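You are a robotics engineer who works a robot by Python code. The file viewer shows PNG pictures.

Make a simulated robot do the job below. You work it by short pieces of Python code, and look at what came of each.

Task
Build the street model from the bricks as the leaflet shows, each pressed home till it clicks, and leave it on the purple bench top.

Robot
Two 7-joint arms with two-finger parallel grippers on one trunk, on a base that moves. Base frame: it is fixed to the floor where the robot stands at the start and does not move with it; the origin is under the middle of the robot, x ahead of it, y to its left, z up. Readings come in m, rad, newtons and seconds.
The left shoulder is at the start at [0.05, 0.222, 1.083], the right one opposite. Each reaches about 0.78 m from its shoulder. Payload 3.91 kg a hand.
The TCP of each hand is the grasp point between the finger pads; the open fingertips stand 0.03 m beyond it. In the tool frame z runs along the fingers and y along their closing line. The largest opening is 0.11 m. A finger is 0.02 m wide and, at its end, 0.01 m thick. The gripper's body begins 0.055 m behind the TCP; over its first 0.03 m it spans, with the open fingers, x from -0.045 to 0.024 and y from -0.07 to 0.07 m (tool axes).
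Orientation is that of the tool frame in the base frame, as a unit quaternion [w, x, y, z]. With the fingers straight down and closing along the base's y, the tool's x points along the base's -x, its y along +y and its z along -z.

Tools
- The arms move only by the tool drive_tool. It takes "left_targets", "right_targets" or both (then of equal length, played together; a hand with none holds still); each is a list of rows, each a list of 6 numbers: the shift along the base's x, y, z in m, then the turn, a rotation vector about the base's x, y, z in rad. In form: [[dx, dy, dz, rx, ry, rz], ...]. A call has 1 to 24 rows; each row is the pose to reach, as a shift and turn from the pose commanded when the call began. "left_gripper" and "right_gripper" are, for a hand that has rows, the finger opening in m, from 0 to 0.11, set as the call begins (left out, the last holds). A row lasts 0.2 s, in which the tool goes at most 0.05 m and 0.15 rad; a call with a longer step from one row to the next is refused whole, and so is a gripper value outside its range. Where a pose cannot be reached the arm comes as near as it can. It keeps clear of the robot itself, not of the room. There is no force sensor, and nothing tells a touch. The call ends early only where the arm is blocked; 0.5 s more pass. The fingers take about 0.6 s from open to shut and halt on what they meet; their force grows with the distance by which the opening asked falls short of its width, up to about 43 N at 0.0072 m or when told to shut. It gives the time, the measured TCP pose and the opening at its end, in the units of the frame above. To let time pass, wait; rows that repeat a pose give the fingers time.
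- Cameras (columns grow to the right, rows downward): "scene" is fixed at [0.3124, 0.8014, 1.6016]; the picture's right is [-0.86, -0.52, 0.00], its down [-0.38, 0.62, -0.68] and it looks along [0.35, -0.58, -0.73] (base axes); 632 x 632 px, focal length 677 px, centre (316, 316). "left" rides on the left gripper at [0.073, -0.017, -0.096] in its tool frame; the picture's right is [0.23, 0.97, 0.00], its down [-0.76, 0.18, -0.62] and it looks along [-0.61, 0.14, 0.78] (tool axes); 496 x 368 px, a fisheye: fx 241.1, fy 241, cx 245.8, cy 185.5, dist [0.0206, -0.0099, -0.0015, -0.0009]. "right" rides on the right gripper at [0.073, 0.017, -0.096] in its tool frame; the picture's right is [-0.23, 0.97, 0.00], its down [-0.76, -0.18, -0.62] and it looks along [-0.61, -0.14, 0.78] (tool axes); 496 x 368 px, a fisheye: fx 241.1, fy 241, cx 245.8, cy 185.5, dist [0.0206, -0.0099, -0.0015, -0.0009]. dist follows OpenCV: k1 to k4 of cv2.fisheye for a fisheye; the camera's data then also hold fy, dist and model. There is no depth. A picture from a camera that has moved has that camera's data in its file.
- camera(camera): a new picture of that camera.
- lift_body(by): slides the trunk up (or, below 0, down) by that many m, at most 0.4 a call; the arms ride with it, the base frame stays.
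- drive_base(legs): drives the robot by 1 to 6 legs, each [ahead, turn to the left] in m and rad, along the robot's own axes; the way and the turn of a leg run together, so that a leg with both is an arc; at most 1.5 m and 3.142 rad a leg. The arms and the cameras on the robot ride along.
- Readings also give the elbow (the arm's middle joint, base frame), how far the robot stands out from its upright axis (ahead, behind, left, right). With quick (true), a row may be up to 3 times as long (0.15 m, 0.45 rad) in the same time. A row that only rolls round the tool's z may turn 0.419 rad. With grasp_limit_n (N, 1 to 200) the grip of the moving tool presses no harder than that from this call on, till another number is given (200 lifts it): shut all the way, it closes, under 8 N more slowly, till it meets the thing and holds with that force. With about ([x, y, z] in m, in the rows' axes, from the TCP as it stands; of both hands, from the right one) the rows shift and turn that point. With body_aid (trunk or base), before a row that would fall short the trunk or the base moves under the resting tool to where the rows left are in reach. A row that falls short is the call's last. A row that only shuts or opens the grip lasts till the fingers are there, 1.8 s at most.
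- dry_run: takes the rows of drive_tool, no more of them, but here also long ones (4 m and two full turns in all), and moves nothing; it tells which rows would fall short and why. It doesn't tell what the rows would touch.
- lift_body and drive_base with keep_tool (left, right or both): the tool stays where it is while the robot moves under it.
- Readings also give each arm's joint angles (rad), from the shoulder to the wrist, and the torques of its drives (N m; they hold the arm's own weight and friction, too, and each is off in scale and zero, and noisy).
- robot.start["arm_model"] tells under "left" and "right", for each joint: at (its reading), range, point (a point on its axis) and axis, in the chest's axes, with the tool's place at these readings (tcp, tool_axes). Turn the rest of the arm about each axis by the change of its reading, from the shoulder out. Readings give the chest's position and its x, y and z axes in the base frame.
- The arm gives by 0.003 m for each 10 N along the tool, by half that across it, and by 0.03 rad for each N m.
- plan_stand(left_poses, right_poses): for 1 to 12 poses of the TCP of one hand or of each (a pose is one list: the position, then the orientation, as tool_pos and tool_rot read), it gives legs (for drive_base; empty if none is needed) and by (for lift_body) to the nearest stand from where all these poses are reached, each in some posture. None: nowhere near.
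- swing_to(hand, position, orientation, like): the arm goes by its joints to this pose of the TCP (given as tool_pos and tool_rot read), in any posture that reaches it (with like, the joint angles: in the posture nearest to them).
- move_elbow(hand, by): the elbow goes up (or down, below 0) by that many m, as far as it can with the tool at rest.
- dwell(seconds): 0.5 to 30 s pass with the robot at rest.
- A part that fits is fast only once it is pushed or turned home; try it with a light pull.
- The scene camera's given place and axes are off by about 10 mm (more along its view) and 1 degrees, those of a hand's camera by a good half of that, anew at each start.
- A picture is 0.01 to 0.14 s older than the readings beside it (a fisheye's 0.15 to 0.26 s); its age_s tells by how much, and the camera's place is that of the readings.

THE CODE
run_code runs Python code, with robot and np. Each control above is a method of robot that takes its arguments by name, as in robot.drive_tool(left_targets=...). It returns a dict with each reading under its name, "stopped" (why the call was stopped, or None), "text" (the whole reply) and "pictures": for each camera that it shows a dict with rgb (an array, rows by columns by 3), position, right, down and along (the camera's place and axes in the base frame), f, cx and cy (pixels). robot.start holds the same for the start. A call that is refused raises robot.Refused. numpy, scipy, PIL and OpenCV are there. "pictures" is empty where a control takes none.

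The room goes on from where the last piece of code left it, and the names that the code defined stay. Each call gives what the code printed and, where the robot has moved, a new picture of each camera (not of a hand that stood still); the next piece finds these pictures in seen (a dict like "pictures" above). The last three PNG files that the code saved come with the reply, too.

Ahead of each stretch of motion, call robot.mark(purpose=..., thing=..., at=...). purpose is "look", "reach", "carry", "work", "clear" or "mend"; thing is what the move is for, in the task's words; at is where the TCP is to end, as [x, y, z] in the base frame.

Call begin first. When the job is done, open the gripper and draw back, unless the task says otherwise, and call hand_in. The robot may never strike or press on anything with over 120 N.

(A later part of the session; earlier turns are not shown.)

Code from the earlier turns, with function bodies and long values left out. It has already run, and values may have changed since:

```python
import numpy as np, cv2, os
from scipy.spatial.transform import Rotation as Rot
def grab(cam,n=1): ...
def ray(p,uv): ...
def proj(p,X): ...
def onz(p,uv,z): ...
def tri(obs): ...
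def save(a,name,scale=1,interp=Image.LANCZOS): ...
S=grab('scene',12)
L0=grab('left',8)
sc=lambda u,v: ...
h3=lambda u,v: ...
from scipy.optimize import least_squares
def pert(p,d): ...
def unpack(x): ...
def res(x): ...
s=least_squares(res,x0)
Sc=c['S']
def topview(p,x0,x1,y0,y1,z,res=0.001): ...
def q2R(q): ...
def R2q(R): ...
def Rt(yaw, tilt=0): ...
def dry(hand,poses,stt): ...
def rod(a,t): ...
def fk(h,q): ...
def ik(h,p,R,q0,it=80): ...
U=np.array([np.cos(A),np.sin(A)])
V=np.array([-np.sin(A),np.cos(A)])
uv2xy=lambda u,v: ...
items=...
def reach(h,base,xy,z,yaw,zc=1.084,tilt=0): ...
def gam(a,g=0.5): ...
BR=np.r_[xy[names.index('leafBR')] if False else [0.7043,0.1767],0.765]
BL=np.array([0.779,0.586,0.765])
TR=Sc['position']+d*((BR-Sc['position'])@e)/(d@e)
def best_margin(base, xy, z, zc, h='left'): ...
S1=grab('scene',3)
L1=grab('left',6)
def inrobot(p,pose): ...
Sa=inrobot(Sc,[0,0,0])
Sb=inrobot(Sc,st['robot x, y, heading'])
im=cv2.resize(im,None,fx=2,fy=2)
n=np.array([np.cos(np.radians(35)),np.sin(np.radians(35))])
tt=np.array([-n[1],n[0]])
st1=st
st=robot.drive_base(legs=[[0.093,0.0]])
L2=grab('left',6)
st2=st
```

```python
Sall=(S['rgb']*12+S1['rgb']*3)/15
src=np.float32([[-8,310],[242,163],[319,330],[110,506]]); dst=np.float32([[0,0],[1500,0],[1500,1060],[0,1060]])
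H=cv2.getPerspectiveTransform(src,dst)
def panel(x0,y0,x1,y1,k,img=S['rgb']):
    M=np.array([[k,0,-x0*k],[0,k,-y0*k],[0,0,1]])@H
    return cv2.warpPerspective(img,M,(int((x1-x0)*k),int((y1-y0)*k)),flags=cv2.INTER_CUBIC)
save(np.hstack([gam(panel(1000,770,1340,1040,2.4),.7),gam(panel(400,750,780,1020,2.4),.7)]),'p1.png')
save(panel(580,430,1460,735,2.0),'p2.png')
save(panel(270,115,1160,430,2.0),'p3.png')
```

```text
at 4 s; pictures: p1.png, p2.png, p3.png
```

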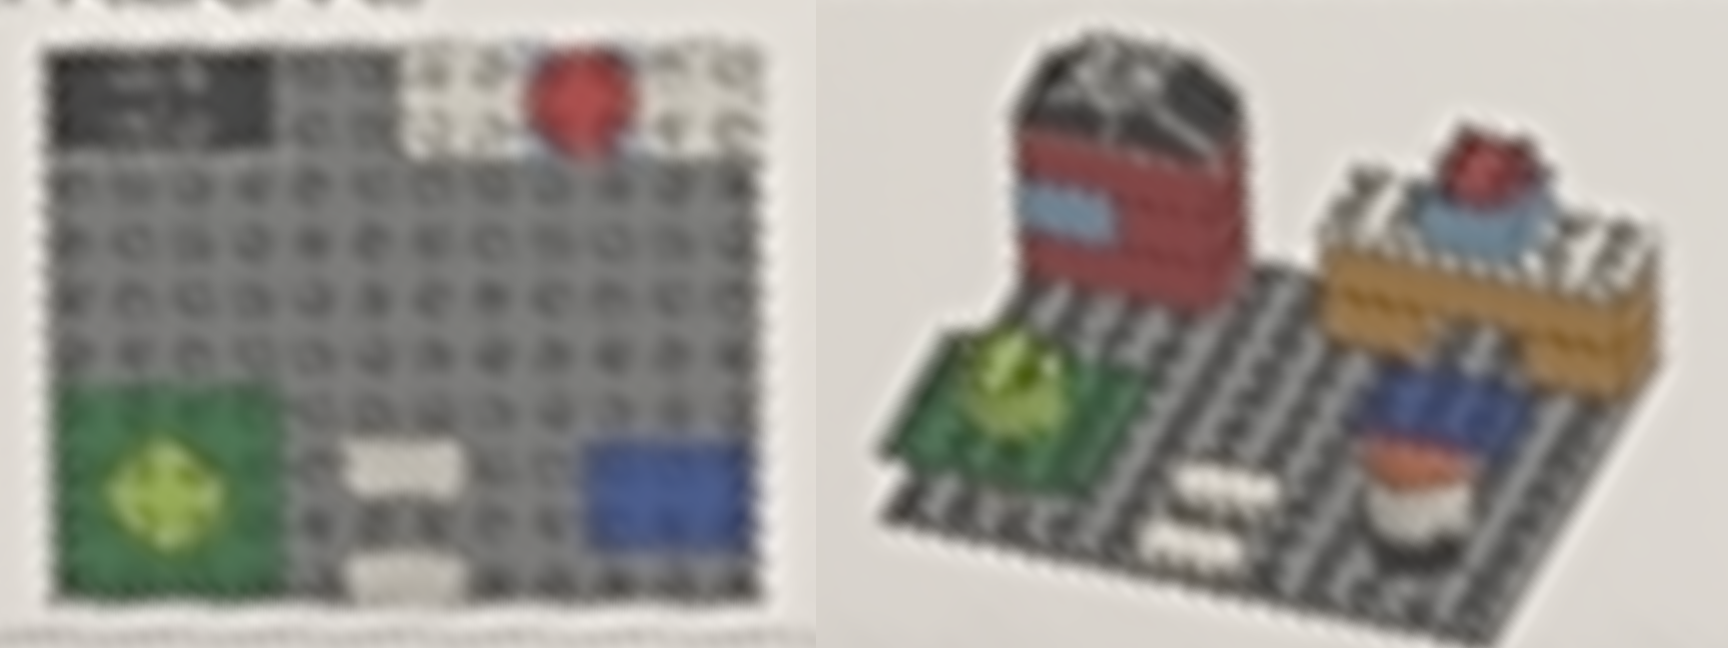

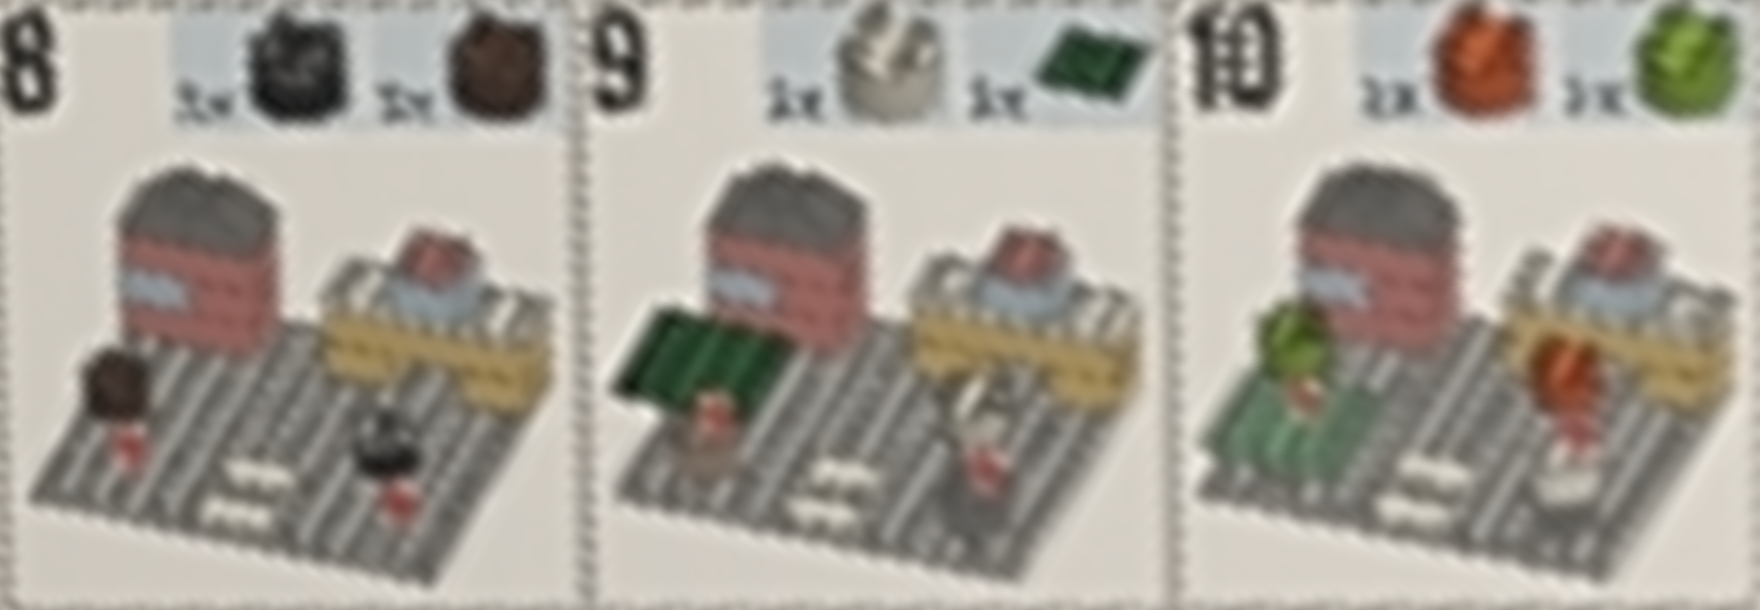

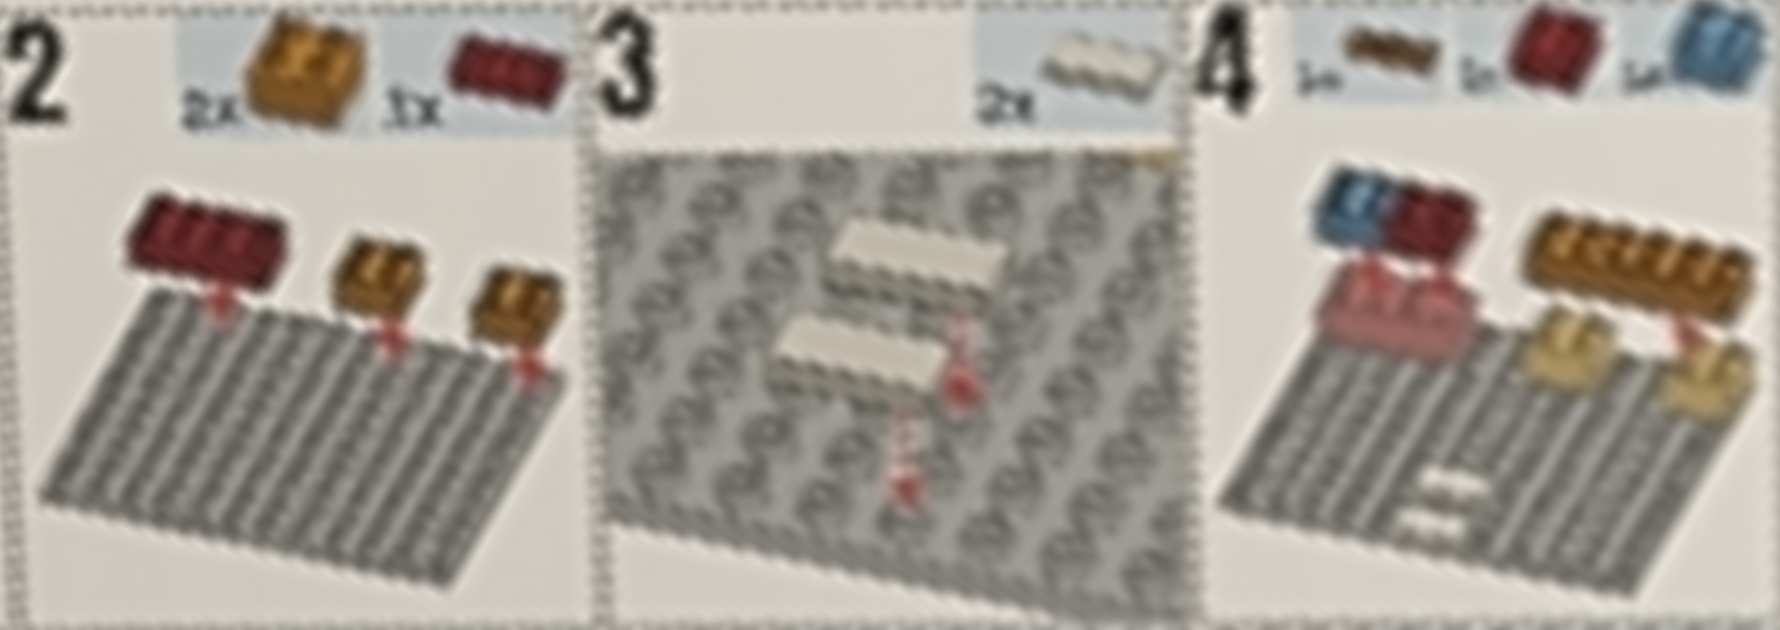

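```python
from scipy.spatial.transform import Slerp
from scipy.ndimage import gaussian_filter1d
ZB=0.764
def meas(h='left'): return np.array(st[h+'_tool_pos']),q2R(st[h+'_tool_rot'])
cmd={h:meas(h) for h in('left','right')}
def yaw_of(R): return np.degrees(np.arctan2(-R[1,0],-R[0,0]))
Rz=lambda d:Rot.from_euler('z',d,degrees=True).as_matrix()
def path(start,wps,R1=None,dyaw=None,vmax=0.046,wmax=0.14,round_=0.02,rot_span=(0,1),ease=2.0):
    """poses along a rounded polyline; turn by dyaw (deg, may exceed 180) or to R1 on the way"""
    p0,R0_=start; pts=np.array([p0]+[np.array(w,float) for w in wps])
    seg=np.linalg.norm(np.diff(pts,axis=0),axis=1); cs=np.r_[0,np.cumsum(seg)]; Lt=max(cs[-1],1e-6)
    N=600; s_=np.linspace(0,Lt,N); Pp=np.stack([np.interp(s_,cs,pts[:,i]) for i in range(3)],1)
    if len(wps)>1 and round_>0:
        sg=min(round_/Lt*N,N/8); k=int(4*sg)+1
        ext=np.vstack([2*Pp[0]-Pp[k:0:-1],Pp,2*Pp[-1]-Pp[-2:-k-2:-1]]); Pp=gaussian_filter1d(ext,sg,axis=0)[k:-k]
    if R1 is None: R1=Rz(dyaw or 0)@R0_
    if dyaw is None: dyaw=(yaw_of(R1)-yaw_of(R0_)+180)%360-180
    rest=Rot.from_matrix((Rz(dyaw)@R0_).T@R1).as_rotvec()
    f=np.clip((np.linspace(0,1,N)-rot_span[0])/(rot_span[1]-rot_span[0]),0,1)
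    Rs=Rot.from_euler('z',(f*dyaw)[:,None],degrees=True)*Rot.from_matrix(R0_)*Rot.from_rotvec(f[:,None]*rest)
    dl=np.linalg.norm(np.diff(Pp,axis=0),axis=1)/vmax; dr=(Rs[1:]*Rs[:-1].inv()).magnitude()/wmax
    T=np.r_[0,np.cumsum(np.maximum(np.maximum(dl,dr),1e-9))]
    n=max(1,int(np.ceil(T[-1]+ease*0.75))); 
    w=np.minimum(1,np.minimum(np.arange(1,n+1)/(1+ease*0.4),np.arange(n,0,-1)/(1+ease*0.8)))
    while T[-1]/w.sum()*w.max()>1.0:
        n+=1; w=np.minimum(1,np.minimum(np.arange(1,n+1)/(1+ease*0.4),np.arange(n,0,-1)/(1+ease*0.8)))
    idx=np.interp(np.cumsum(w)/w.sum()*T[-1],T,np.arange(N))
    sl=Slerp(np.arange(N),Rs)
    return [(np.array([np.interp(i,np.arange(N),Pp[:,k]) for k in range(3)]),sl(min(i,N-1)).as_matrix()) for i in idx]
def rows_of(poses,start): return [[float(a) for a in np.r_[p-start[0],Rot.from_matrix(R@start[1].T).as_rotvec()]] for p,R in poses]
LOG=[]
def run(poses,grip=None,h='left',other=None,verbose=True,**kw):
    global st
    for i in range(0,len(poses),24):
        ch=poses[i:i+24]; a={h+'_targets':rows_of(ch,cmd[h])}
        if grip is not None and i==0: a[h+'_gripper']=float(grip)
        if other is not None and i==0:
            o=(other+[other[-1]]*24)[:len(ch)]; a['right_targets']=rows_of(o,cmd['right']); cmd['right']=o[-1]
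        st=robot.drive_tool(**a,**kw); cmd[h]=ch[-1]
        p,R=meas(h); LOG.append((st['t'],cmd[h],(p,R),st[h+'_grip_width'],st[h+'_joint torques'],st[h+'_joint angles']))
        if verbose: print('t',st['t'],'n',len(ch),'pos',p,'err mm',((p-cmd[h][0])*1000).round(1),'rot mrad',(Rot.from_matrix(R@cmd[h][1].T).as_rotvec()*1000).round(1),'grip',st[h+'_grip_width'],'q',np.round(st[h+'_joint angles'],2),'elbow',st[h+'_elbow'])
        if st['stopped']:
            print('STOPPED',st['text']); cmd[h]=(p,R); raise RuntimeError('stopped')
    return st
def check(poses,h='left'):
    k=int(np.ceil(len(poses)/24)); ps=poses[::-1][::k][::-1]
    return robot.dry_run(**{h+'_targets':rows_of(ps,cmd[h])})['text']
save(topview(Sc,0.62,0.71,0.39,0.48,ZB+0.019,0.0002),'t.png')
ps=path(cmd['left'],[(0.655,-0.02,1.0),(0.645,0.25,0.92),(0.663,0.439,ZB+0.03+0.05)],R1=Rt(100),dyaw=139,round_=0.05)
print(len(ps),check(ps))
```

```text
19 every row is in reach
at 4 s; pictures: scene, t.png
```

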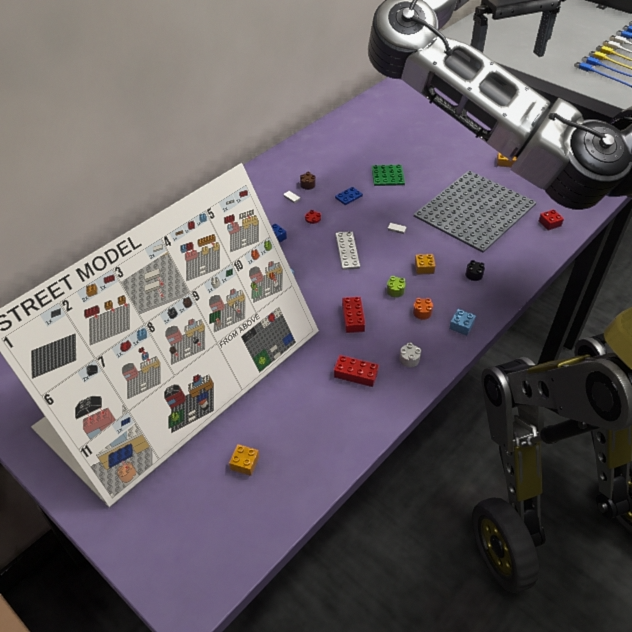

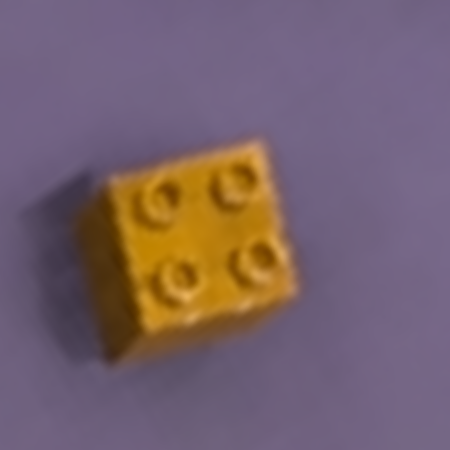

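```python
tgt=[0.6626,0.439,ZB+0.03+0.045]
ps=path(cmd['left'],[(0.655,-0.02,1.0),(0.645,0.25,0.92),tgt],R1=Rt(104),dyaw=143,round_=0.05)
robot.mark(purpose='reach',thing='yellow 2x2 brick',at=[0.6626,0.439,ZB+0.037])
run(ps,grip=0.06)
PICS={}
def look(name,n=4,cam='left'):
    p=grab(cam,n); p['tool']=meas(cam); p['grip']=st[cam+'_grip_width']; p['q']=st[cam+'_joint angles']; PICS[name]=p; return p
p=look('yel2_pick'); save(p['rgb'],'L.png',3)
print(st['text'])
```

```text
t 8.7 n 20 pos [0.6622 0.4388 0.8385] err mm [-0.4 -0.2 -0.5] rot mrad [-0.3  2.8  2.3] grip 0.0597 q [ 1.68  2.31 -1.74  1.14 -1.6   1.46 -1.81] elbow [0.4187, 0.2868, 1.0624]
t: 8.7
left_tool_pos: [0.6622, 0.4388, 0.8385]
left_tool_rot: [0.001, 0.789, -0.615, -0.001]
left_grip_width: 0.0597
left_joint angles: [1.677, 2.311, -1.744, 1.141, -1.597, 1.457, -1.808]
left_joint torques: [-4.92, -2.22, 4.93, 0.49, 0.17, 0.06, -0.07]
left_elbow: [0.4187, 0.2868, 1.0624]
right_tool_pos: [0.3909, -0.5231, 1.0498]
right_tool_rot: [0.001, 0.333, 0.943, 0.002]
right_grip_width: 0.1098
right_joint angles: [1.658, 0.857, -1.108, 2.039, -1.26, 2.007, -1.878]
right_joint torques: [7.9, -1.92, 3.93, -2.29, 0.05, -0.14, 0.02]
right_elbow: [0.1644, -0.6495, 1.1131]
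left joints allow a turn about the tool's z of: [1.047, -4.712]
trunk travel left (down, up): [-0.325, 0.157]
robot x, y, heading: [0.2364, -0.1529, -0.675]
stands out: [0.398, 0.293, 0.785, 0.504]
chest position: [0.2379, -0.1488, 1.0849]
chest axes: [[0.7785, -0.6276, 0.0], [0.6276, 0.7785, 0.0001], [0.0, -0.0001, 1.0]]
at 9 s; pictures: scene, left, L.png
```

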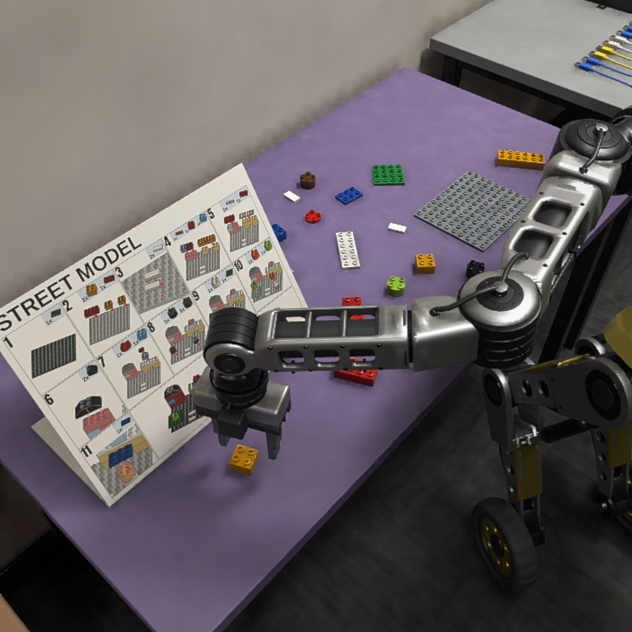

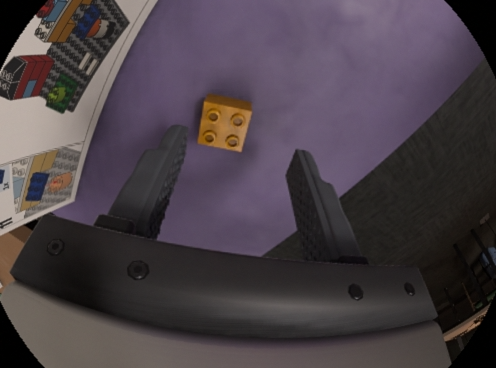

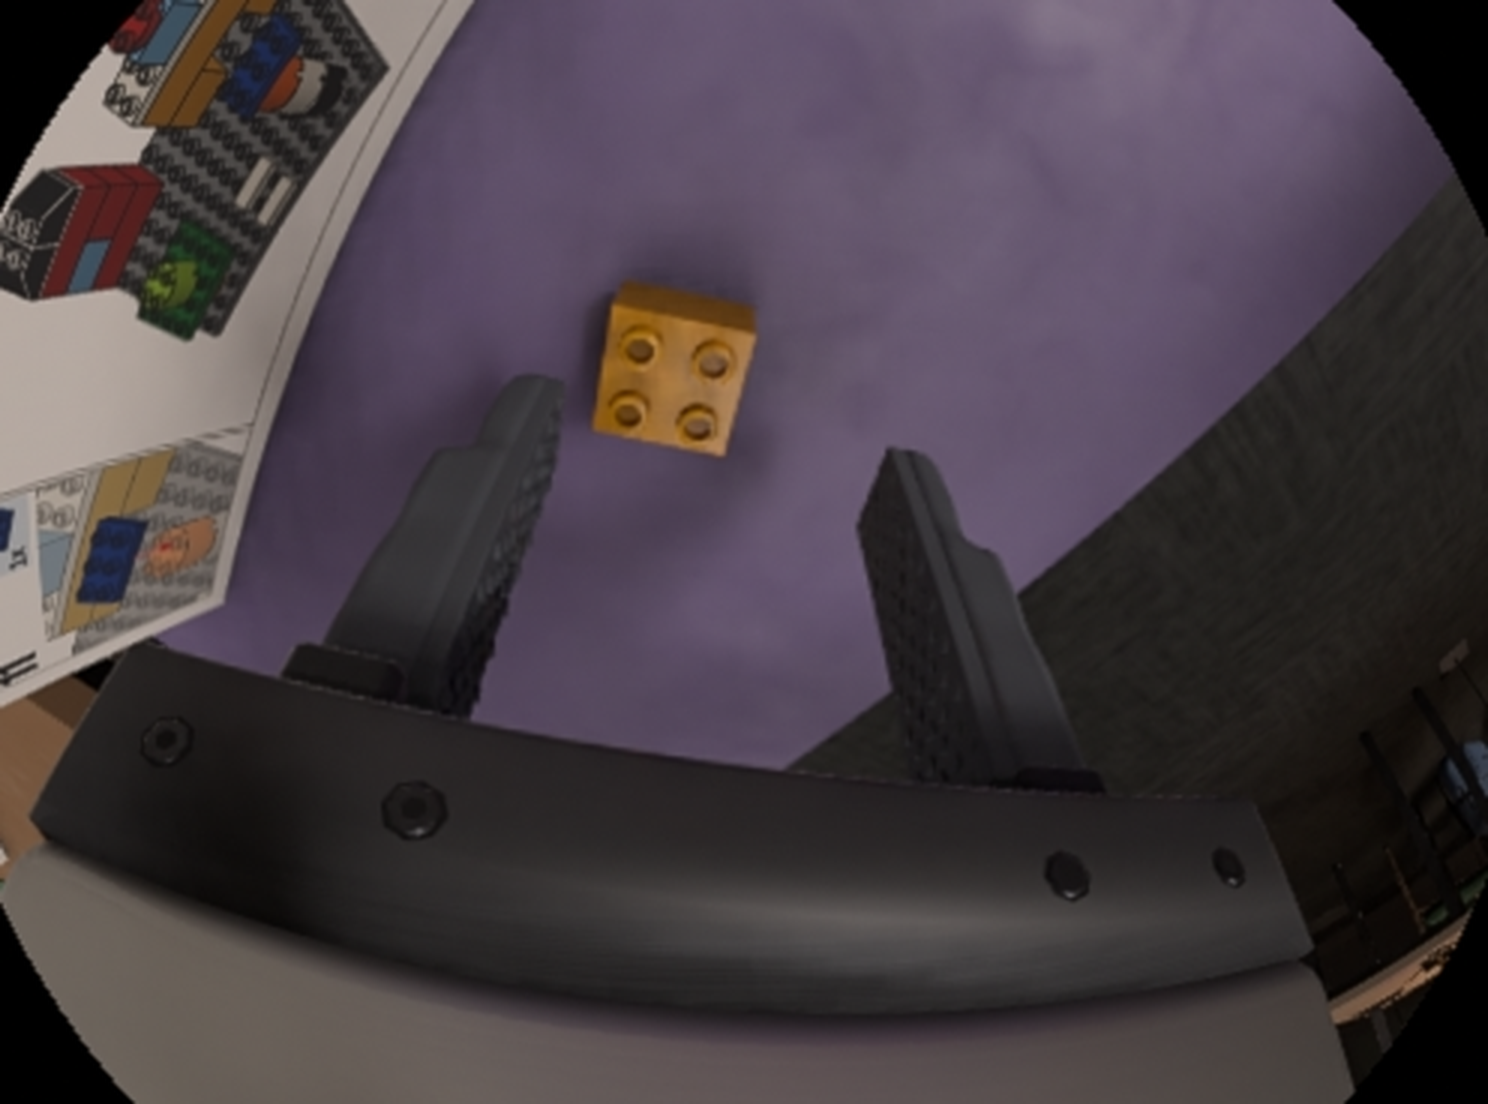

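```python
def planeview(p,o,ex,ey,w,h,res):
    a,b=np.meshgrid(np.arange(0,w,res),np.arange(0,h,res))
    X=o+a[...,None]*ex+b[...,None]*ey
    uv=proj(p,X.reshape(-1,3)).astype(np.float32).reshape(*a.shape,2)
    return cv2.remap(p['rgb'].astype(np.float32),uv[...,0],uv[...,1],cv2.INTER_CUBIC)
ex=(BR-BL)/np.linalg.norm(BR-BL); ey=(BR-TR)/np.linalg.norm(BR-TR)
save(gam(planeview(p,BL-ey*0.1,ex,ey,0.27,0.105,0.00016),.7),'leaf2.png')
def crop(p,u0,v0,u1,v1,k,g=0.6): 
    return cv2.resize(gam(p['rgb'][v0:v1,u0:u1],g).astype(np.float32),None,fx=k,fy=k,interpolation=cv2.INTER_CUBIC)
save(crop(p,150,85,330,195,9),'a.png')
save(np.hstack([crop(L2,110,105,160,165,14),crop(L2,310,145,360,205,14)]),'b.png')
```

```text
at 9 s; pictures: leaf2.png, a.png, b.png
```

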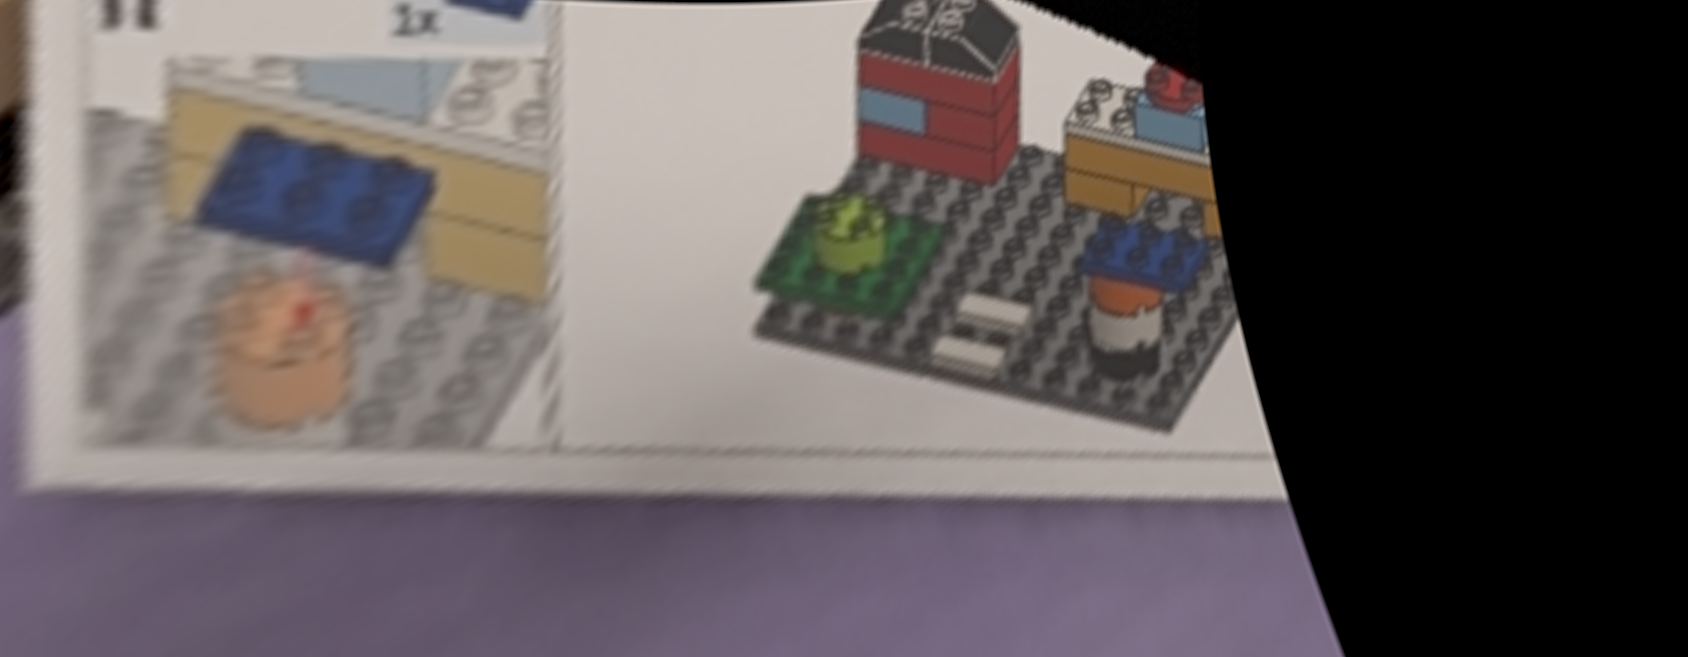

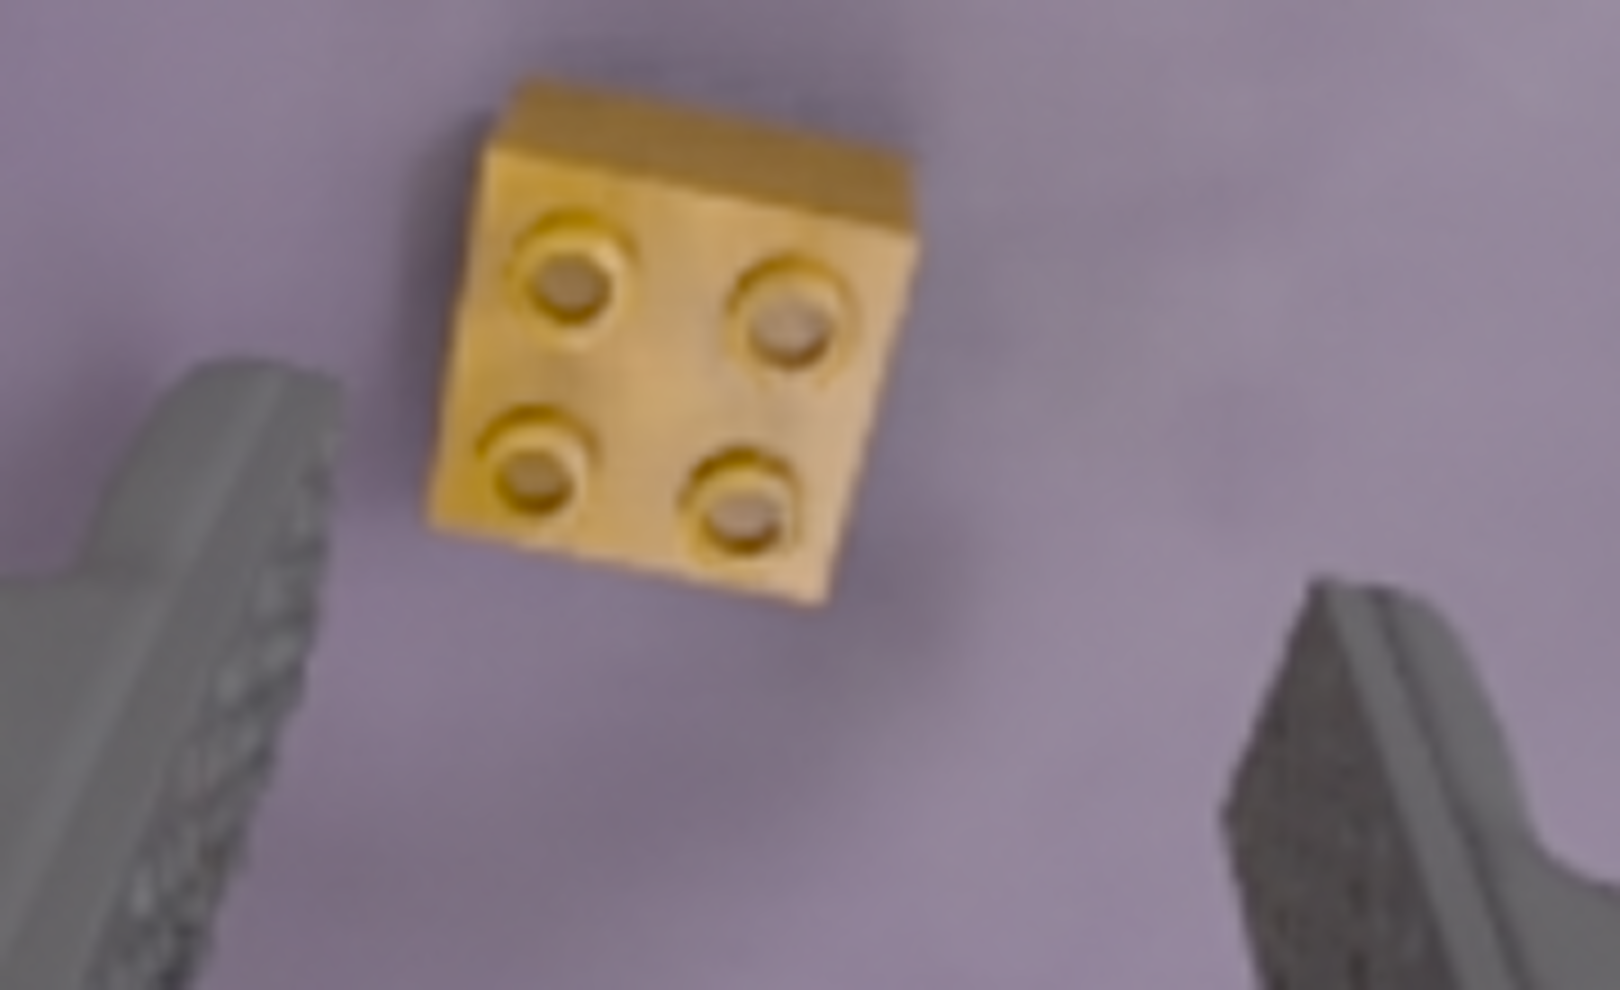

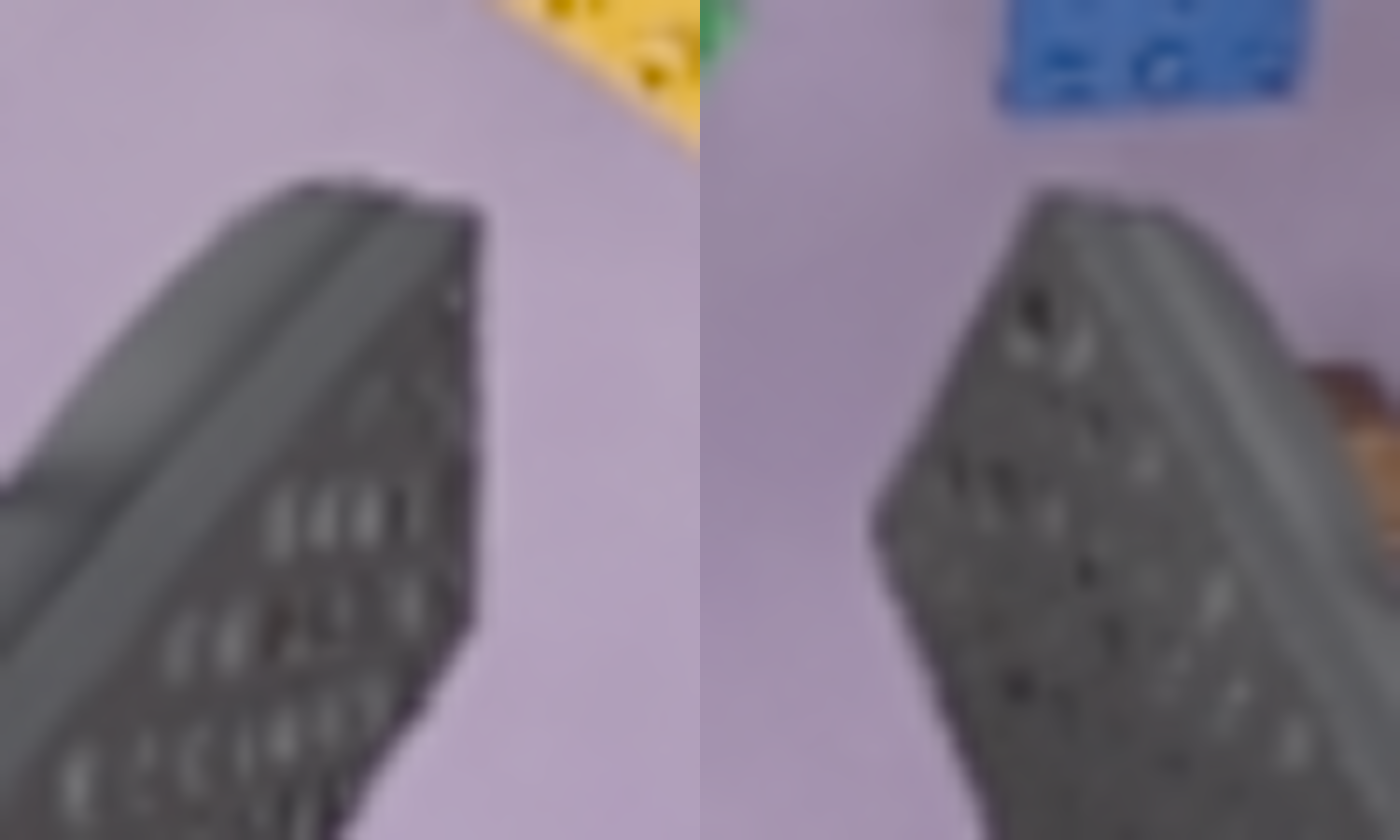

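```python
from scipy.ndimage import map_coordinates, gaussian_filter
PIT=0.016; HB=0.0192; HP=0.0064; SR=0.0048; SH=0.0034; GAP=0.0002; SRI=0.0031
def T_(R=np.eye(3),t=(0,0,0)):
    T=np.eye(4); T[:3,:3]=R; T[:3,3]=t; return T
inv=np.linalg.inv
def ap(T,X): return X@T[:3,:3].T+T[:3,3]
def expT(d): return T_(Rot.from_rotvec(d[3:6]).as_matrix(),d[:3])
def logT(T): return np.r_[T[:3,3],Rot.from_matrix(T[:3,:3]).as_rotvec()]
def camT(p): return T_(np.stack([p['right'],p['down'],p['along']],1),p['position'])
def withT(p,T):
    q=dict(p); q['right'],q['down'],q['along']=T[:3,0],T[:3,1],T[:3,2]; q['position']=T[:3,3]; return q
def ortho(T):
    u,_,v=np.linalg.svd(T[:3,:3]); return T_(u@v,T[:3,3])
class Part:
    def __init__(s,kind,nx,ny,h):
        s.kind,s.nx,s.ny,s.h=kind,nx,ny,h; a=s.a=nx*PIT/2-GAP/2; b=s.b=ny*PIT/2-GAP/2
        s.studs=np.array([[(i-(nx-1)/2)*PIT,(j-(ny-1)/2)*PIT] for i in range(nx) for j in range(ny)])
        if kind=='tile': s.studs=np.zeros((0,2))
        s.planes=[([1,0,0],a),([-1,0,0],a),([0,1,0],b),([0,-1,0],b),([0,0,1],h),([0,0,-1],0)]
        prof=[(-a,0),(a,0),(a,h),(-a,h)]
        if kind=='slope':   # falls toward +x
            s.studs=s.studs[s.studs[:,0]<0]; lip=0.0034
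            prof=[(-a,0),(a,0),(a,lip),(0,h),(-a,h)]; n=np.array([h-lip,0,a]); n/=np.linalg.norm(n); s.planes.append((n,n[2]*h))
        s.lines=[]
        if kind!='round':
            for i,(x,z) in enumerate(prof):
                x2,z2=prof[(i+1)%len(prof)]
                s.lines+=[((x,-b,z),(x,b,z)),((x,b,z),(x2,b,z2)),((x,-b,z),(x2,-b,z2))]
    def samples(s,c,step,studs=True):
        Ps=[];Ts=[];K=[]
        def line(A_,B_,k,m=0.0012):
            A_=np.array(A_,float);B_=np.array(B_,float);l=np.linalg.norm(B_-A_)
            if l<2*m+1e-4: return
            f=np.linspace(m/l,1-m/l,max(1,int(l/step)))[:,None]; Ps.append(A_+f*(B_-A_)); Ts.append(np.repeat([(B_-A_)/l],len(f),0)); K.append(np.full(len(f),k))
        def circ(x,y,z,r,k,n=None):
            t=np.linspace(0,2*np.pi,n or max(8,int(2*np.pi*r/step)),endpoint=False)
            Ps.append(np.stack([x+r*np.cos(t),y+r*np.sin(t),np.full(len(t),z)],1)); Ts.append(np.stack([-np.sin(t),np.cos(t),0*t],1)); K.append(np.full(len(t),k))
        for A_,B_ in s.lines: line(A_,B_,0 if max(A_[2],B_[2])>0 else 1)
        if s.kind=='round':
            circ(0,0,s.h,s.a,0); circ(0,0,0,s.a,1); d=np.hypot(c[0],c[1])
            if d>s.a:
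                for sg in(-1,1):
                    t=np.arctan2(c[1],c[0])+sg*np.arccos(s.a/d); q=s.a*np.array([np.cos(t),np.sin(t)]); line((*q,0),(*q,s.h),0)
        if studs:
            for x,y in s.studs: circ(x,y,s.h+SH,SR,2,16); circ(x,y,s.h,SR,3,16); circ(x,y,s.h+SH,SRI,4,12)
        return np.vstack(Ps),np.vstack(Ts),np.concatenate(K)
    def blocks(s,X,c,eps=0.00012):
        d=c-X; out=np.zeros(len(X),bool)
        def cyl(cx,cy,r,z0,z1):
            ox=X[:,0,None]-cx; oy=X[:,1,None]-cy; A_=(d[:,0]**2+d[:,1]**2+1e-14)[:,None]; B_=ox*d[:,0,None]+oy*d[:,1,None]
            D=B_**2-A_*(ox**2+oy**2-r*r); sq=np.sqrt(np.maximum(D,0)); dz=np.where(abs(d[:,2])<1e-9,1e-9,d[:,2])
            ta=(z0-X[:,2])/dz; tb=(z1-X[:,2])/dz
            lo=np.maximum(np.maximum((-B_-sq)/A_,np.minimum(ta,tb)[:,None]),0); hi=np.minimum(np.minimum((-B_+sq)/A_,np.maximum(ta,tb)[:,None]),1)
            return ((D>0)&(hi>lo)).any(1)
        if s.kind=='round': out|=cyl(np.zeros(1),np.zeros(1),s.a-eps,eps,s.h-eps)
        else: out|=poly_blocks(s.planes,X,d,eps)
        if len(s.studs): out|=cyl(s.studs[:,0],s.studs[:,1],SR-eps,s.h,s.h+SH-eps)
        return out
def poly_blocks(planes,X,d,eps):
    lo=np.zeros(len(X)); hi=np.ones(len(X))
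    for n,o in planes:
        n=np.array(n,float); den=d@n; den=np.where(abs(den)<1e-12,1e-12,den); t=(o-eps-X@n)/den
        hi=np.where(den>0,np.minimum(hi,t),hi); lo=np.where(den<0,np.maximum(lo,t),lo)
    return hi>lo
def finger_blocks(Xt,ct,g):
    out=np.zeros(len(Xt),bool); d=ct-Xt
    for sg in(-1,1):
        for (y1,z1,xw) in [(0.0115,0.0305,0.0112),(0.019,0.008,0.0145),(0.027,-0.02,0.016)]:
            out|=poly_blocks([([1,0,0],xw),([-1,0,0],xw),([0,-sg,0],-g/2+0.0006),([0,sg,0],g/2+y1),([0,0,1],z1),([0,0,-1],0.06)],Xt,d,0)
    return out
def bodymask(p,uv):
    ok=(uv[:,0]>5)&(uv[:,0]<490)&(uv[:,1]>4)&(np.hypot(uv[:,0]-246,uv[:,1]-185.5)<255)
    return ok&(uv[:,1]<np.interp(uv[:,0],[0,40,130,250,340,420,440,496],[212,210,228,251,260,262,300,300]))
def feat(p):
    if 'feat' not in p:
        l=np.log(p['rgb']+14.0); m=l.mean(2,keepdims=True); f=np.concatenate([m*1.0,(l-m)*1.6],2)
        p['feat']=gaussian_filter(f,(0.5,0.5,0))
    return p['feat']
def visible(p,Tc,group,Tg,others,step,studs,hand=True):
    """group: [(part,T in group)], Tg: group in world; others: [(part,T world)]"""
    cg=ap(inv(Tg),Tc[:3,3]); Xs=[];Ds=[];Ks=[]
    for j,(pt,T) in enumerate(group):
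        X,D,K=pt.samples(ap(inv(T),cg),step,studs); Xs.append(ap(T,X)); Ds.append(D@T[:3,:3].T); Ks.append(K+10*j)
    X=np.vstack(Xs);D=np.vstack(Ds);K=np.concatenate(Ks); W=ap(Tg,X); q=withT(p,Tc); uv=proj(q,W)
    ok=bodymask(p,uv) if p.get('model') else (uv.min(1)>4)&(uv.max(1)<627)
    if p.get('model') and hand:
        Ti=TC@inv(Tc); ok&=~finger_blocks(ap(Ti,W),TC[:3,3],p.get('grip',0.11))
    for pt,T in [(a,Tg@b) for a,b in group]+list(others):
        i=np.where(ok)[0]; Ti=inv(T); ok[i]&=~pt.blocks(ap(Ti,W[i]),ap(Ti,Tc[:3,3]))
    return X[ok],D[ok],K[ok]
def edges(p,q,W,Dw,rng):
    uv=proj(q,W); t=proj(q,W+Dw*1e-4)-uv; t/=np.linalg.norm(t,axis=1)[:,None]+1e-12; n=np.stack([-t[:,1],t[:,0]],1)
    ss=np.arange(-rng-0.75,rng+0.76,0.25); F=feat(p); prof=0
    for o in(-0.8,0,0.8):
        c_=uv[:,None]+n[:,None]*ss[None,:,None]+t[:,None]*o
        prof=prof+np.stack([map_coordinates(F[...,k],[c_[...,1],c_[...,0]],order=1,mode='nearest') for k in range(4)],-1)/3
    g=np.linalg.norm(prof[:,4:]-prof[:,:-4],axis=-1); ss=ss[2:-2]
    pk=np.zeros_like(g,bool); pk[:,1:-1]=(g[:,1:-1]>=g[:,:-2])&(g[:,1:-1]>=g[:,2:])
    sc_=g*pk*np.exp(-0.5*(ss/(rng*0.8))**2); i=np.clip(sc_.argmax(1),1,len(ss)-2); r=np.arange(len(g))
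    a,b,c_=g[r,i-1],g[r,i],g[r,i+1]; off=ss[i]+0.25*np.clip(0.5*(a-c_)/(a-2*b+c_-1e-9),-1,1)
    return uv+n*off[:,None],n,np.where(sc_.max(1)>0,b,0)
KW={0:1.0,1:0.6,2:0.35,3:0.25,4:0.3}
def fit(p,Tc,group,Tg,sig,others=(),rngs=(4,3,2,1.5,1.2,1.2),step=0.001,studs=True,kw=KW,Tprior=None,hand=True):
    """sig: prior sigmas of the group's pose in its own frame (xyz, rotvec)"""
    T0=Tg if Tprior is None else Tprior; x=logT(inv(T0)@Tg); q=withT(p,Tc); sig=np.array(sig,float)
    for rng in rngs:
        T=T0@expT(x); X,D,K=visible(p,Tc,group,T,others,step,studs and rng<=2,hand)
        m,n,g=edges(p,q,ap(T,X),D@T[:3,:3].T,rng); w=np.clip((g-0.02)/0.08,0,1)*np.array([kw[k%10] for k in K])
        f=lambda x_:((proj(q,ap(T0@expT(x_),X))-m)*n).sum(1)
        for it in range(4):
            r=f(x); J=np.stack([(f(x+np.eye(6)[k]*1e-5)-r)/1e-5 for k in range(6)],1)
            ww=w/(1+(r/(0.3*rng))**2)/0.6**2
            Hh=J.T@(J*ww[:,None])+np.diag(1/sig**2); x=x-np.linalg.solve(Hh,J.T@(ww*r)+x/sig**2)
    r=f(x); T=T0@expT(x)
    return T,dict(X=X,K=K,m=m,n=n,w=w,r=r,sd=np.sqrt(np.diag(inv(Hh))),rms=np.sqrt((w*np.minimum(r*r,1)).sum()/w.sum()),uv=proj(q,ap(T,X)),x=x)
def overlay(p,infos,k=None,pad=14,box=None,g=0.6,maxw=1300):
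    uv=np.vstack([i['uv'] for i in infos]); Hh,Ww=p['rgb'].shape[:2]
    u0,v0=np.maximum(uv.min(0)-pad,0).astype(int); u1,v1=np.minimum(uv.max(0)+pad,[Ww,Hh]).astype(int)
    if box: u0,v0,u1,v1=box
    k=k or int(max(2,min(10,maxw/(u1-u0),1000/(v1-v0)))); im=np.clip(crop(p,u0,v0,u1,v1,k,g),0,255).astype(np.uint8).copy()
    for i,col in zip(infos,[(0,255,0),(0,255,255),(255,0,255),(255,255,0)]*9):
        for a in (i['uv']-[u0,v0]+0.5)*k-0.5: cv2.circle(im,(int(round(a[0]*4)),int(round(a[1]*4))),4,col,-1,cv2.LINE_AA,2)
    return im
for pp,ss in((L0,robot.start),(L1,st1),(L2,st2)): pp['tool']=(np.array(ss['left_tool_pos']),q2R(ss['left_tool_rot'])); pp['grip']=0.11
toolT=lambda p:T_(p['tool'][1],p['tool'][0])
Ts=[ortho(inv(toolT(a))@camT(a)) for a in (L0,L1,L2,p)]
for T in Ts: print(logT(T).round(4))
TC0=ortho(np.mean(Ts,0)); TC=TC0.copy()
# fingertip corners
cp=lambda u0,v0,k,x,y:(u0+(x+.5)/k-.5,v0+(y+.5)/k-.5)
FT=[(0.0597,-1,1,cp(150,85,9,343,380)),(0.0597,1,1,cp(150,85,9,1313,575)),(0.0597,1,-1,cp(150,85,9,1220,812)),
(0.1099,-1,1,cp(110,105,14,484,208)),(0.1099,-1,-1,cp(110,105,14,475,630)),(0.1099,1,1,cp(310,145,14,337,187)),(0.1099,1,-1,cp(310,145,14,168,525))]
def fres(TCx,y):
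    q=withT(L0,TCx); return np.concatenate([(proj(q,[sx*y[0],sy*(g/2+y[1]),y[2]])[0]-uv)/0.4 for g,sy,sx,uv in FT]+[(y-[0.01,0,0.03])/[0.0006,0.0005,0.0005]])
def dTC(d): return T_(Rot.from_rotvec(d[3:6]).as_matrix()@TC0[:3,:3],TC0[:3,3]+d[:3])
s2=least_squares(lambda x:np.r_[fres(dTC(x),x[6:]),x[:6]/[.004,.004,.004,.008,.008,.008]],np.r_[np.zeros(6),.01,0,.03],x_scale=0.001)
print(s2.x.round(4),s2.cost,s2.fun.round(1)); TC=dTC(s2.x)
B22=Part('box',2,2,HB); BASE=Part('box',10,12,HP)
Tc=ortho(camT(p))@inv(TC0)@TC
Ty,iy=fit(p,Tc,[(B22,np.eye(4))],T_(Rz(14),[0.6626,0.439,ZB]),[.01,.01,.01,.01,.01,.2],rngs=(10,8,6,4,3,2,1.5,1.2,1.2))
print(logT(Ty).round(4),iy['sd'].round(4),iy['rms']); save(overlay(p,[iy]),'a.png')
```

```text
[ 0.0743 -0.015  -0.096  -0.5643 -0.4501  1.2868]
[ 0.0728 -0.0167 -0.0957 -0.5695 -0.4494  1.2854]
[ 0.0743 -0.0169 -0.095  -0.5674 -0.4513  1.2873]
[ 0.0708 -0.0179 -0.0972 -0.5665 -0.4499  1.2872]
[-0.0049  0.0037  0.0083 -0.0068  0.0012  0.0007  0.0096  0.0006  0.0299] 6.64320466808378 [ 0.1 -0.1  0.1 -0.1 -0.5  0.4 -0.4  0.8  0.7 -0.9  0.4 -0.6 -0.3  0.6
 -0.7  1.3 -0.3 -1.2  0.9  2.1 -0.9  0.2  0.1]
[ 0.6628  0.4439  0.7584  0.0117 -0.0014  0.2293] [0.0002 0.0003 0.0006 0.0064 0.0085 0.0066] 0.45053792282468785
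at 9 s; pictures: a.png
```

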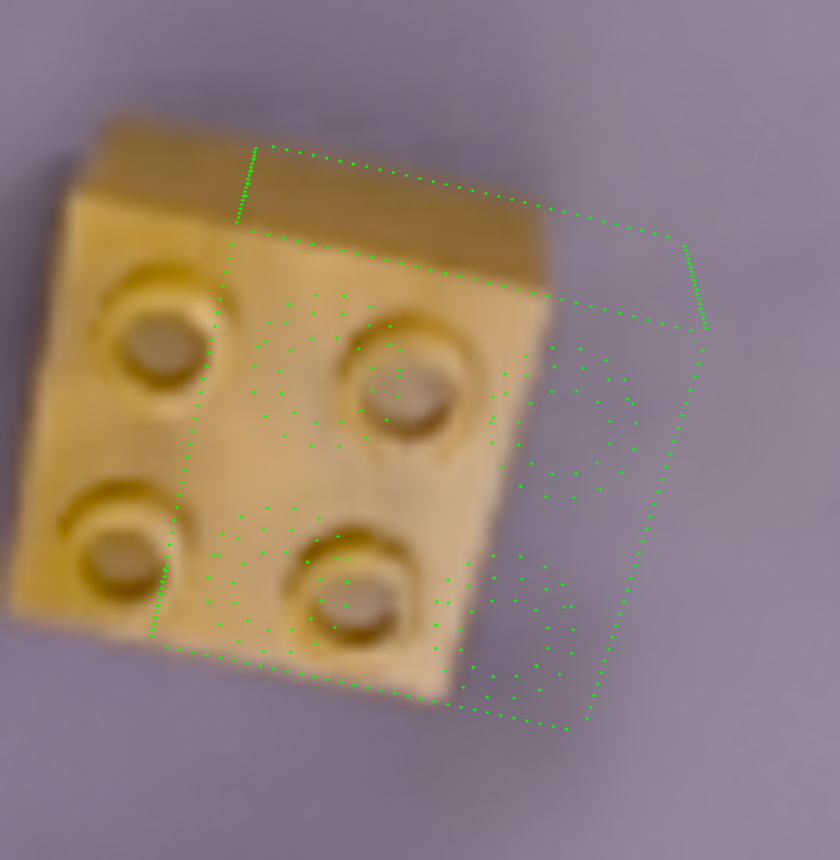

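```python
def coarse(p,Tc,group,Tg,others=(),dxy=0.016,dyaw=(0,),stp=0.001,sg=1.0,studs=False,dz=(0,),hand=True):
    F=gaussian_filter(feat(p),(sg,sg,0)); gy,gx=np.gradient(F,axis=(0,1))
    Jxx=(gx*gx).sum(2);Jxy=(gx*gy).sum(2);Jyy=(gy*gy).sum(2); q=withT(p,Tc); best=(-1,None)
    g=np.arange(-dxy,dxy+1e-9,stp); G=np.array([[a,b,z_] for a in g for b in g for z_ in dz])
    for yw in dyaw:
        T=Tg@T_(Rz(yw)); X,D,K=visible(p,Tc,group,T,others,0.002,studs,hand); W=ap(T,X)
        uv=proj(q,W); t=proj(q,W+D@T[:3,:3].T*1e-4)-uv; t/=np.linalg.norm(t,axis=1)[:,None]; nx,ny=-t[:,1],t[:,0]
        Gw=G@Tg[:3,:3].T; uv=proj(q,(W[None]+Gw[:,None]).reshape(-1,3)).reshape(len(G),-1,2)
        sm=lambda a:map_coordinates(a,[uv[...,1],uv[...,0]],order=1,mode='nearest')
        v=np.sqrt(np.maximum(sm(Jxx)*nx*nx+2*sm(Jxy)*nx*ny+sm(Jyy)*ny*ny,0)); sc_=np.sqrt(v).mean(1); i=sc_.argmax()
        if sc_[i]>best[0]: best=(sc_[i],T_(T[:3,:3],T[:3,3]+Gw[i]))
    return best[1]
I4=np.eye(4)
PARTS=dict(base=BASE,yel2=B22,yel1=B22,red22=B22,lblue=B22,lblue2=B22,red24a=Part('box',2,4,HB),red24b=Part('box',2,4,HB),yel26=Part('box',2,6,HB),white26=Part('box',2,6,HP),
 green=Part('box',4,4,HP),blue23=Part('box',2,3,HP),tile1=Part('tile',1,2,HP),tile2=Part('tile',1,2,HP),slope1=Part('slope',2,2,HB),slope2=Part('slope',2,2,HB),redR=Part('round',2,2,HP),blue24=Part('box',2,4,HB),
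 **{k:Part('round',2,2,HB) for k in('black','brown','whiteR','orange','lime')})
Y0=dict(base=-10.5,yel2=14,yel1=38,red22=-35,lblue=0,lblue2=20,red24a=-78,red24b=38,yel26=-72,white26=38,green=35,blue23=-15,tile1=-90,tile2=80,blue24=0)
XY=dict(items,base=(0.606,-0.251),slope2=(0.967,0.043),blue24=(0.899,0.03),lblue2=(0.828,0.102))
def calcam(p): return ortho(camT(p))@inv(TC0)@TC
Ssc=grab('scene',3)
VIEWS={'S':S,'L0':L0,'L1':L1,'L2':L2,'Y':p}
CT={k:(ortho(camT(Sc)) if k=='S' else calcam(v)) for k,v in VIEWS.items()}
use={'S':['base','yel2','yel1','red22','lblue','red24a','red24b','yel26','white26','green','blue23','tile1','tile2'],'L0':['lblue','red24a','red24b','white26','red22'],'L1':['base','yel1','red22','red24b','white26','green','tile1','lblue2'],'L2':['base','yel1','red24b','yel26','white26','green','blue23','tile1','tile2','lblue2'],'Y':['yel2']}
FITS={}; ims=[]
for k,v in VIEWS.items():
    for n in use[k]:
        T=T_(Rz(Y0[n]),[*XY[n],ZB]); G=[(PARTS[n],I4)]
        T=coarse(v,CT[k],G,T,dxy=0.018,dyaw=(0,) if n=='base' else range(-20,21,5),stp=0.002)
        T,i=fit(v,CT[k],G,T,[.01,.01,.006,.01,.01,.2],rngs=(3,2,1.5,1.2),studs=False); FITS[k,n]=(T,i)
        print(k,n,T[:3,3].round(4),round(np.degrees(np.arctan2(T[1,0],T[0,0])),1),i['rms'].round(2))
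save(overlay(S,[FITS['S',n][1] for n in use['S']],k=4),'a.png'); save(np.vstack([overlay(VIEWS[k],[FITS[k,n][1] for n in use[k]],k=3,box=(0,0,496,230)) for k in('L0','L1','L2')]),'b.png'); save(overlay(p,[FITS['Y','yel2'][1]]),'c.png')
```

```text
S base [ 0.6107 -0.2719  0.7496] -11.0 0.26
S yel2 [0.6716 0.4314 0.7439] 16.4 0.7
S yel1 [ 0.6226 -0.0581  0.7581] 29.9 0.56
S red22 [ 0.4711 -0.3043  0.7523] -35.5 0.61
S lblue [0.5088 0.0374 0.7594] 3.2 0.36
S red24a [0.6146 0.2068 0.7422] -75.8 0.44
S red24b [0.6738 0.1123 0.7533] 34.8 0.47
S yel26 [ 0.5922 -0.475   0.7468] -74.9 0.58
S white26 [ 0.7598 -0.0177  0.7666] 37.8 0.27
S green [ 0.8102 -0.2737  0.7536] 33.4 0.44
S blue23 [ 0.8325 -0.1486  0.7728] -19.2 0.29
S tile1 [ 0.711  -0.1203  0.7659] -79.1 0.31
S tile2 [ 0.9343 -0.0963  0.767 ] 75.2 0.3
L0 lblue [0.5146 0.0447 0.761 ] -1.4 0.44
L0 red24a [0.6289 0.2286 0.7421] -76.2 0.36
L0 red24b [0.6925 0.1215 0.7422] 35.6 0.47
L0 white26 [ 0.7559 -0.0149  0.7714] 37.3 0.49
L0 red22 [ 0.4763 -0.2895  0.7546] -37.0 0.53
L1 base [ 0.6152 -0.2523  0.7585] -10.8 0.29
L1 yel1 [ 0.6361 -0.044   0.7371] 37.3 0.56
L1 red22 [ 0.4763 -0.2894  0.7551] -35.0 0.33
L1 red24b [0.6883 0.1364 0.7414] 36.1 0.47
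L1 white26 [ 0.7669 -0.0203  0.7645] 37.7 0.34
L1 green [ 0.8098 -0.2634  0.7604] 32.8 0.38
L1 tile1 [ 0.7134 -0.1228  0.7709] -79.3 0.18
L1 lblue2 [0.8371 0.1054 0.7589] -17.6 0.29
L2 base [ 0.6131 -0.2537  0.7569] -10.9 0.17
L2 yel1 [ 0.6317 -0.0448  0.7382] 40.0 0.65
L2 red24b [0.6791 0.1239 0.7574] 34.3 0.6
L2 yel26 [ 0.592  -0.4517  0.747 ] -69.5 0.38
L2 white26 [ 0.7673 -0.0221  0.7619] 37.2 0.29
L2 green [ 0.812  -0.266   0.7544] 32.7 0.49
L2 blue23 [ 0.8463 -0.164   0.7566] -19.6 0.46
L2 tile1 [ 0.7165 -0.1241  0.7636] -79.0 0.39
L2 tile2 [ 0.9362 -0.1041  0.7665] 79.9 0.49
L2 lblue2 [0.8385 0.1059 0.7538] -16.7 0.34
Y yel2 [0.6731 0.4462 0.7588] 13.7 0.44
at 9 s; pictures: a.png, c.png
```

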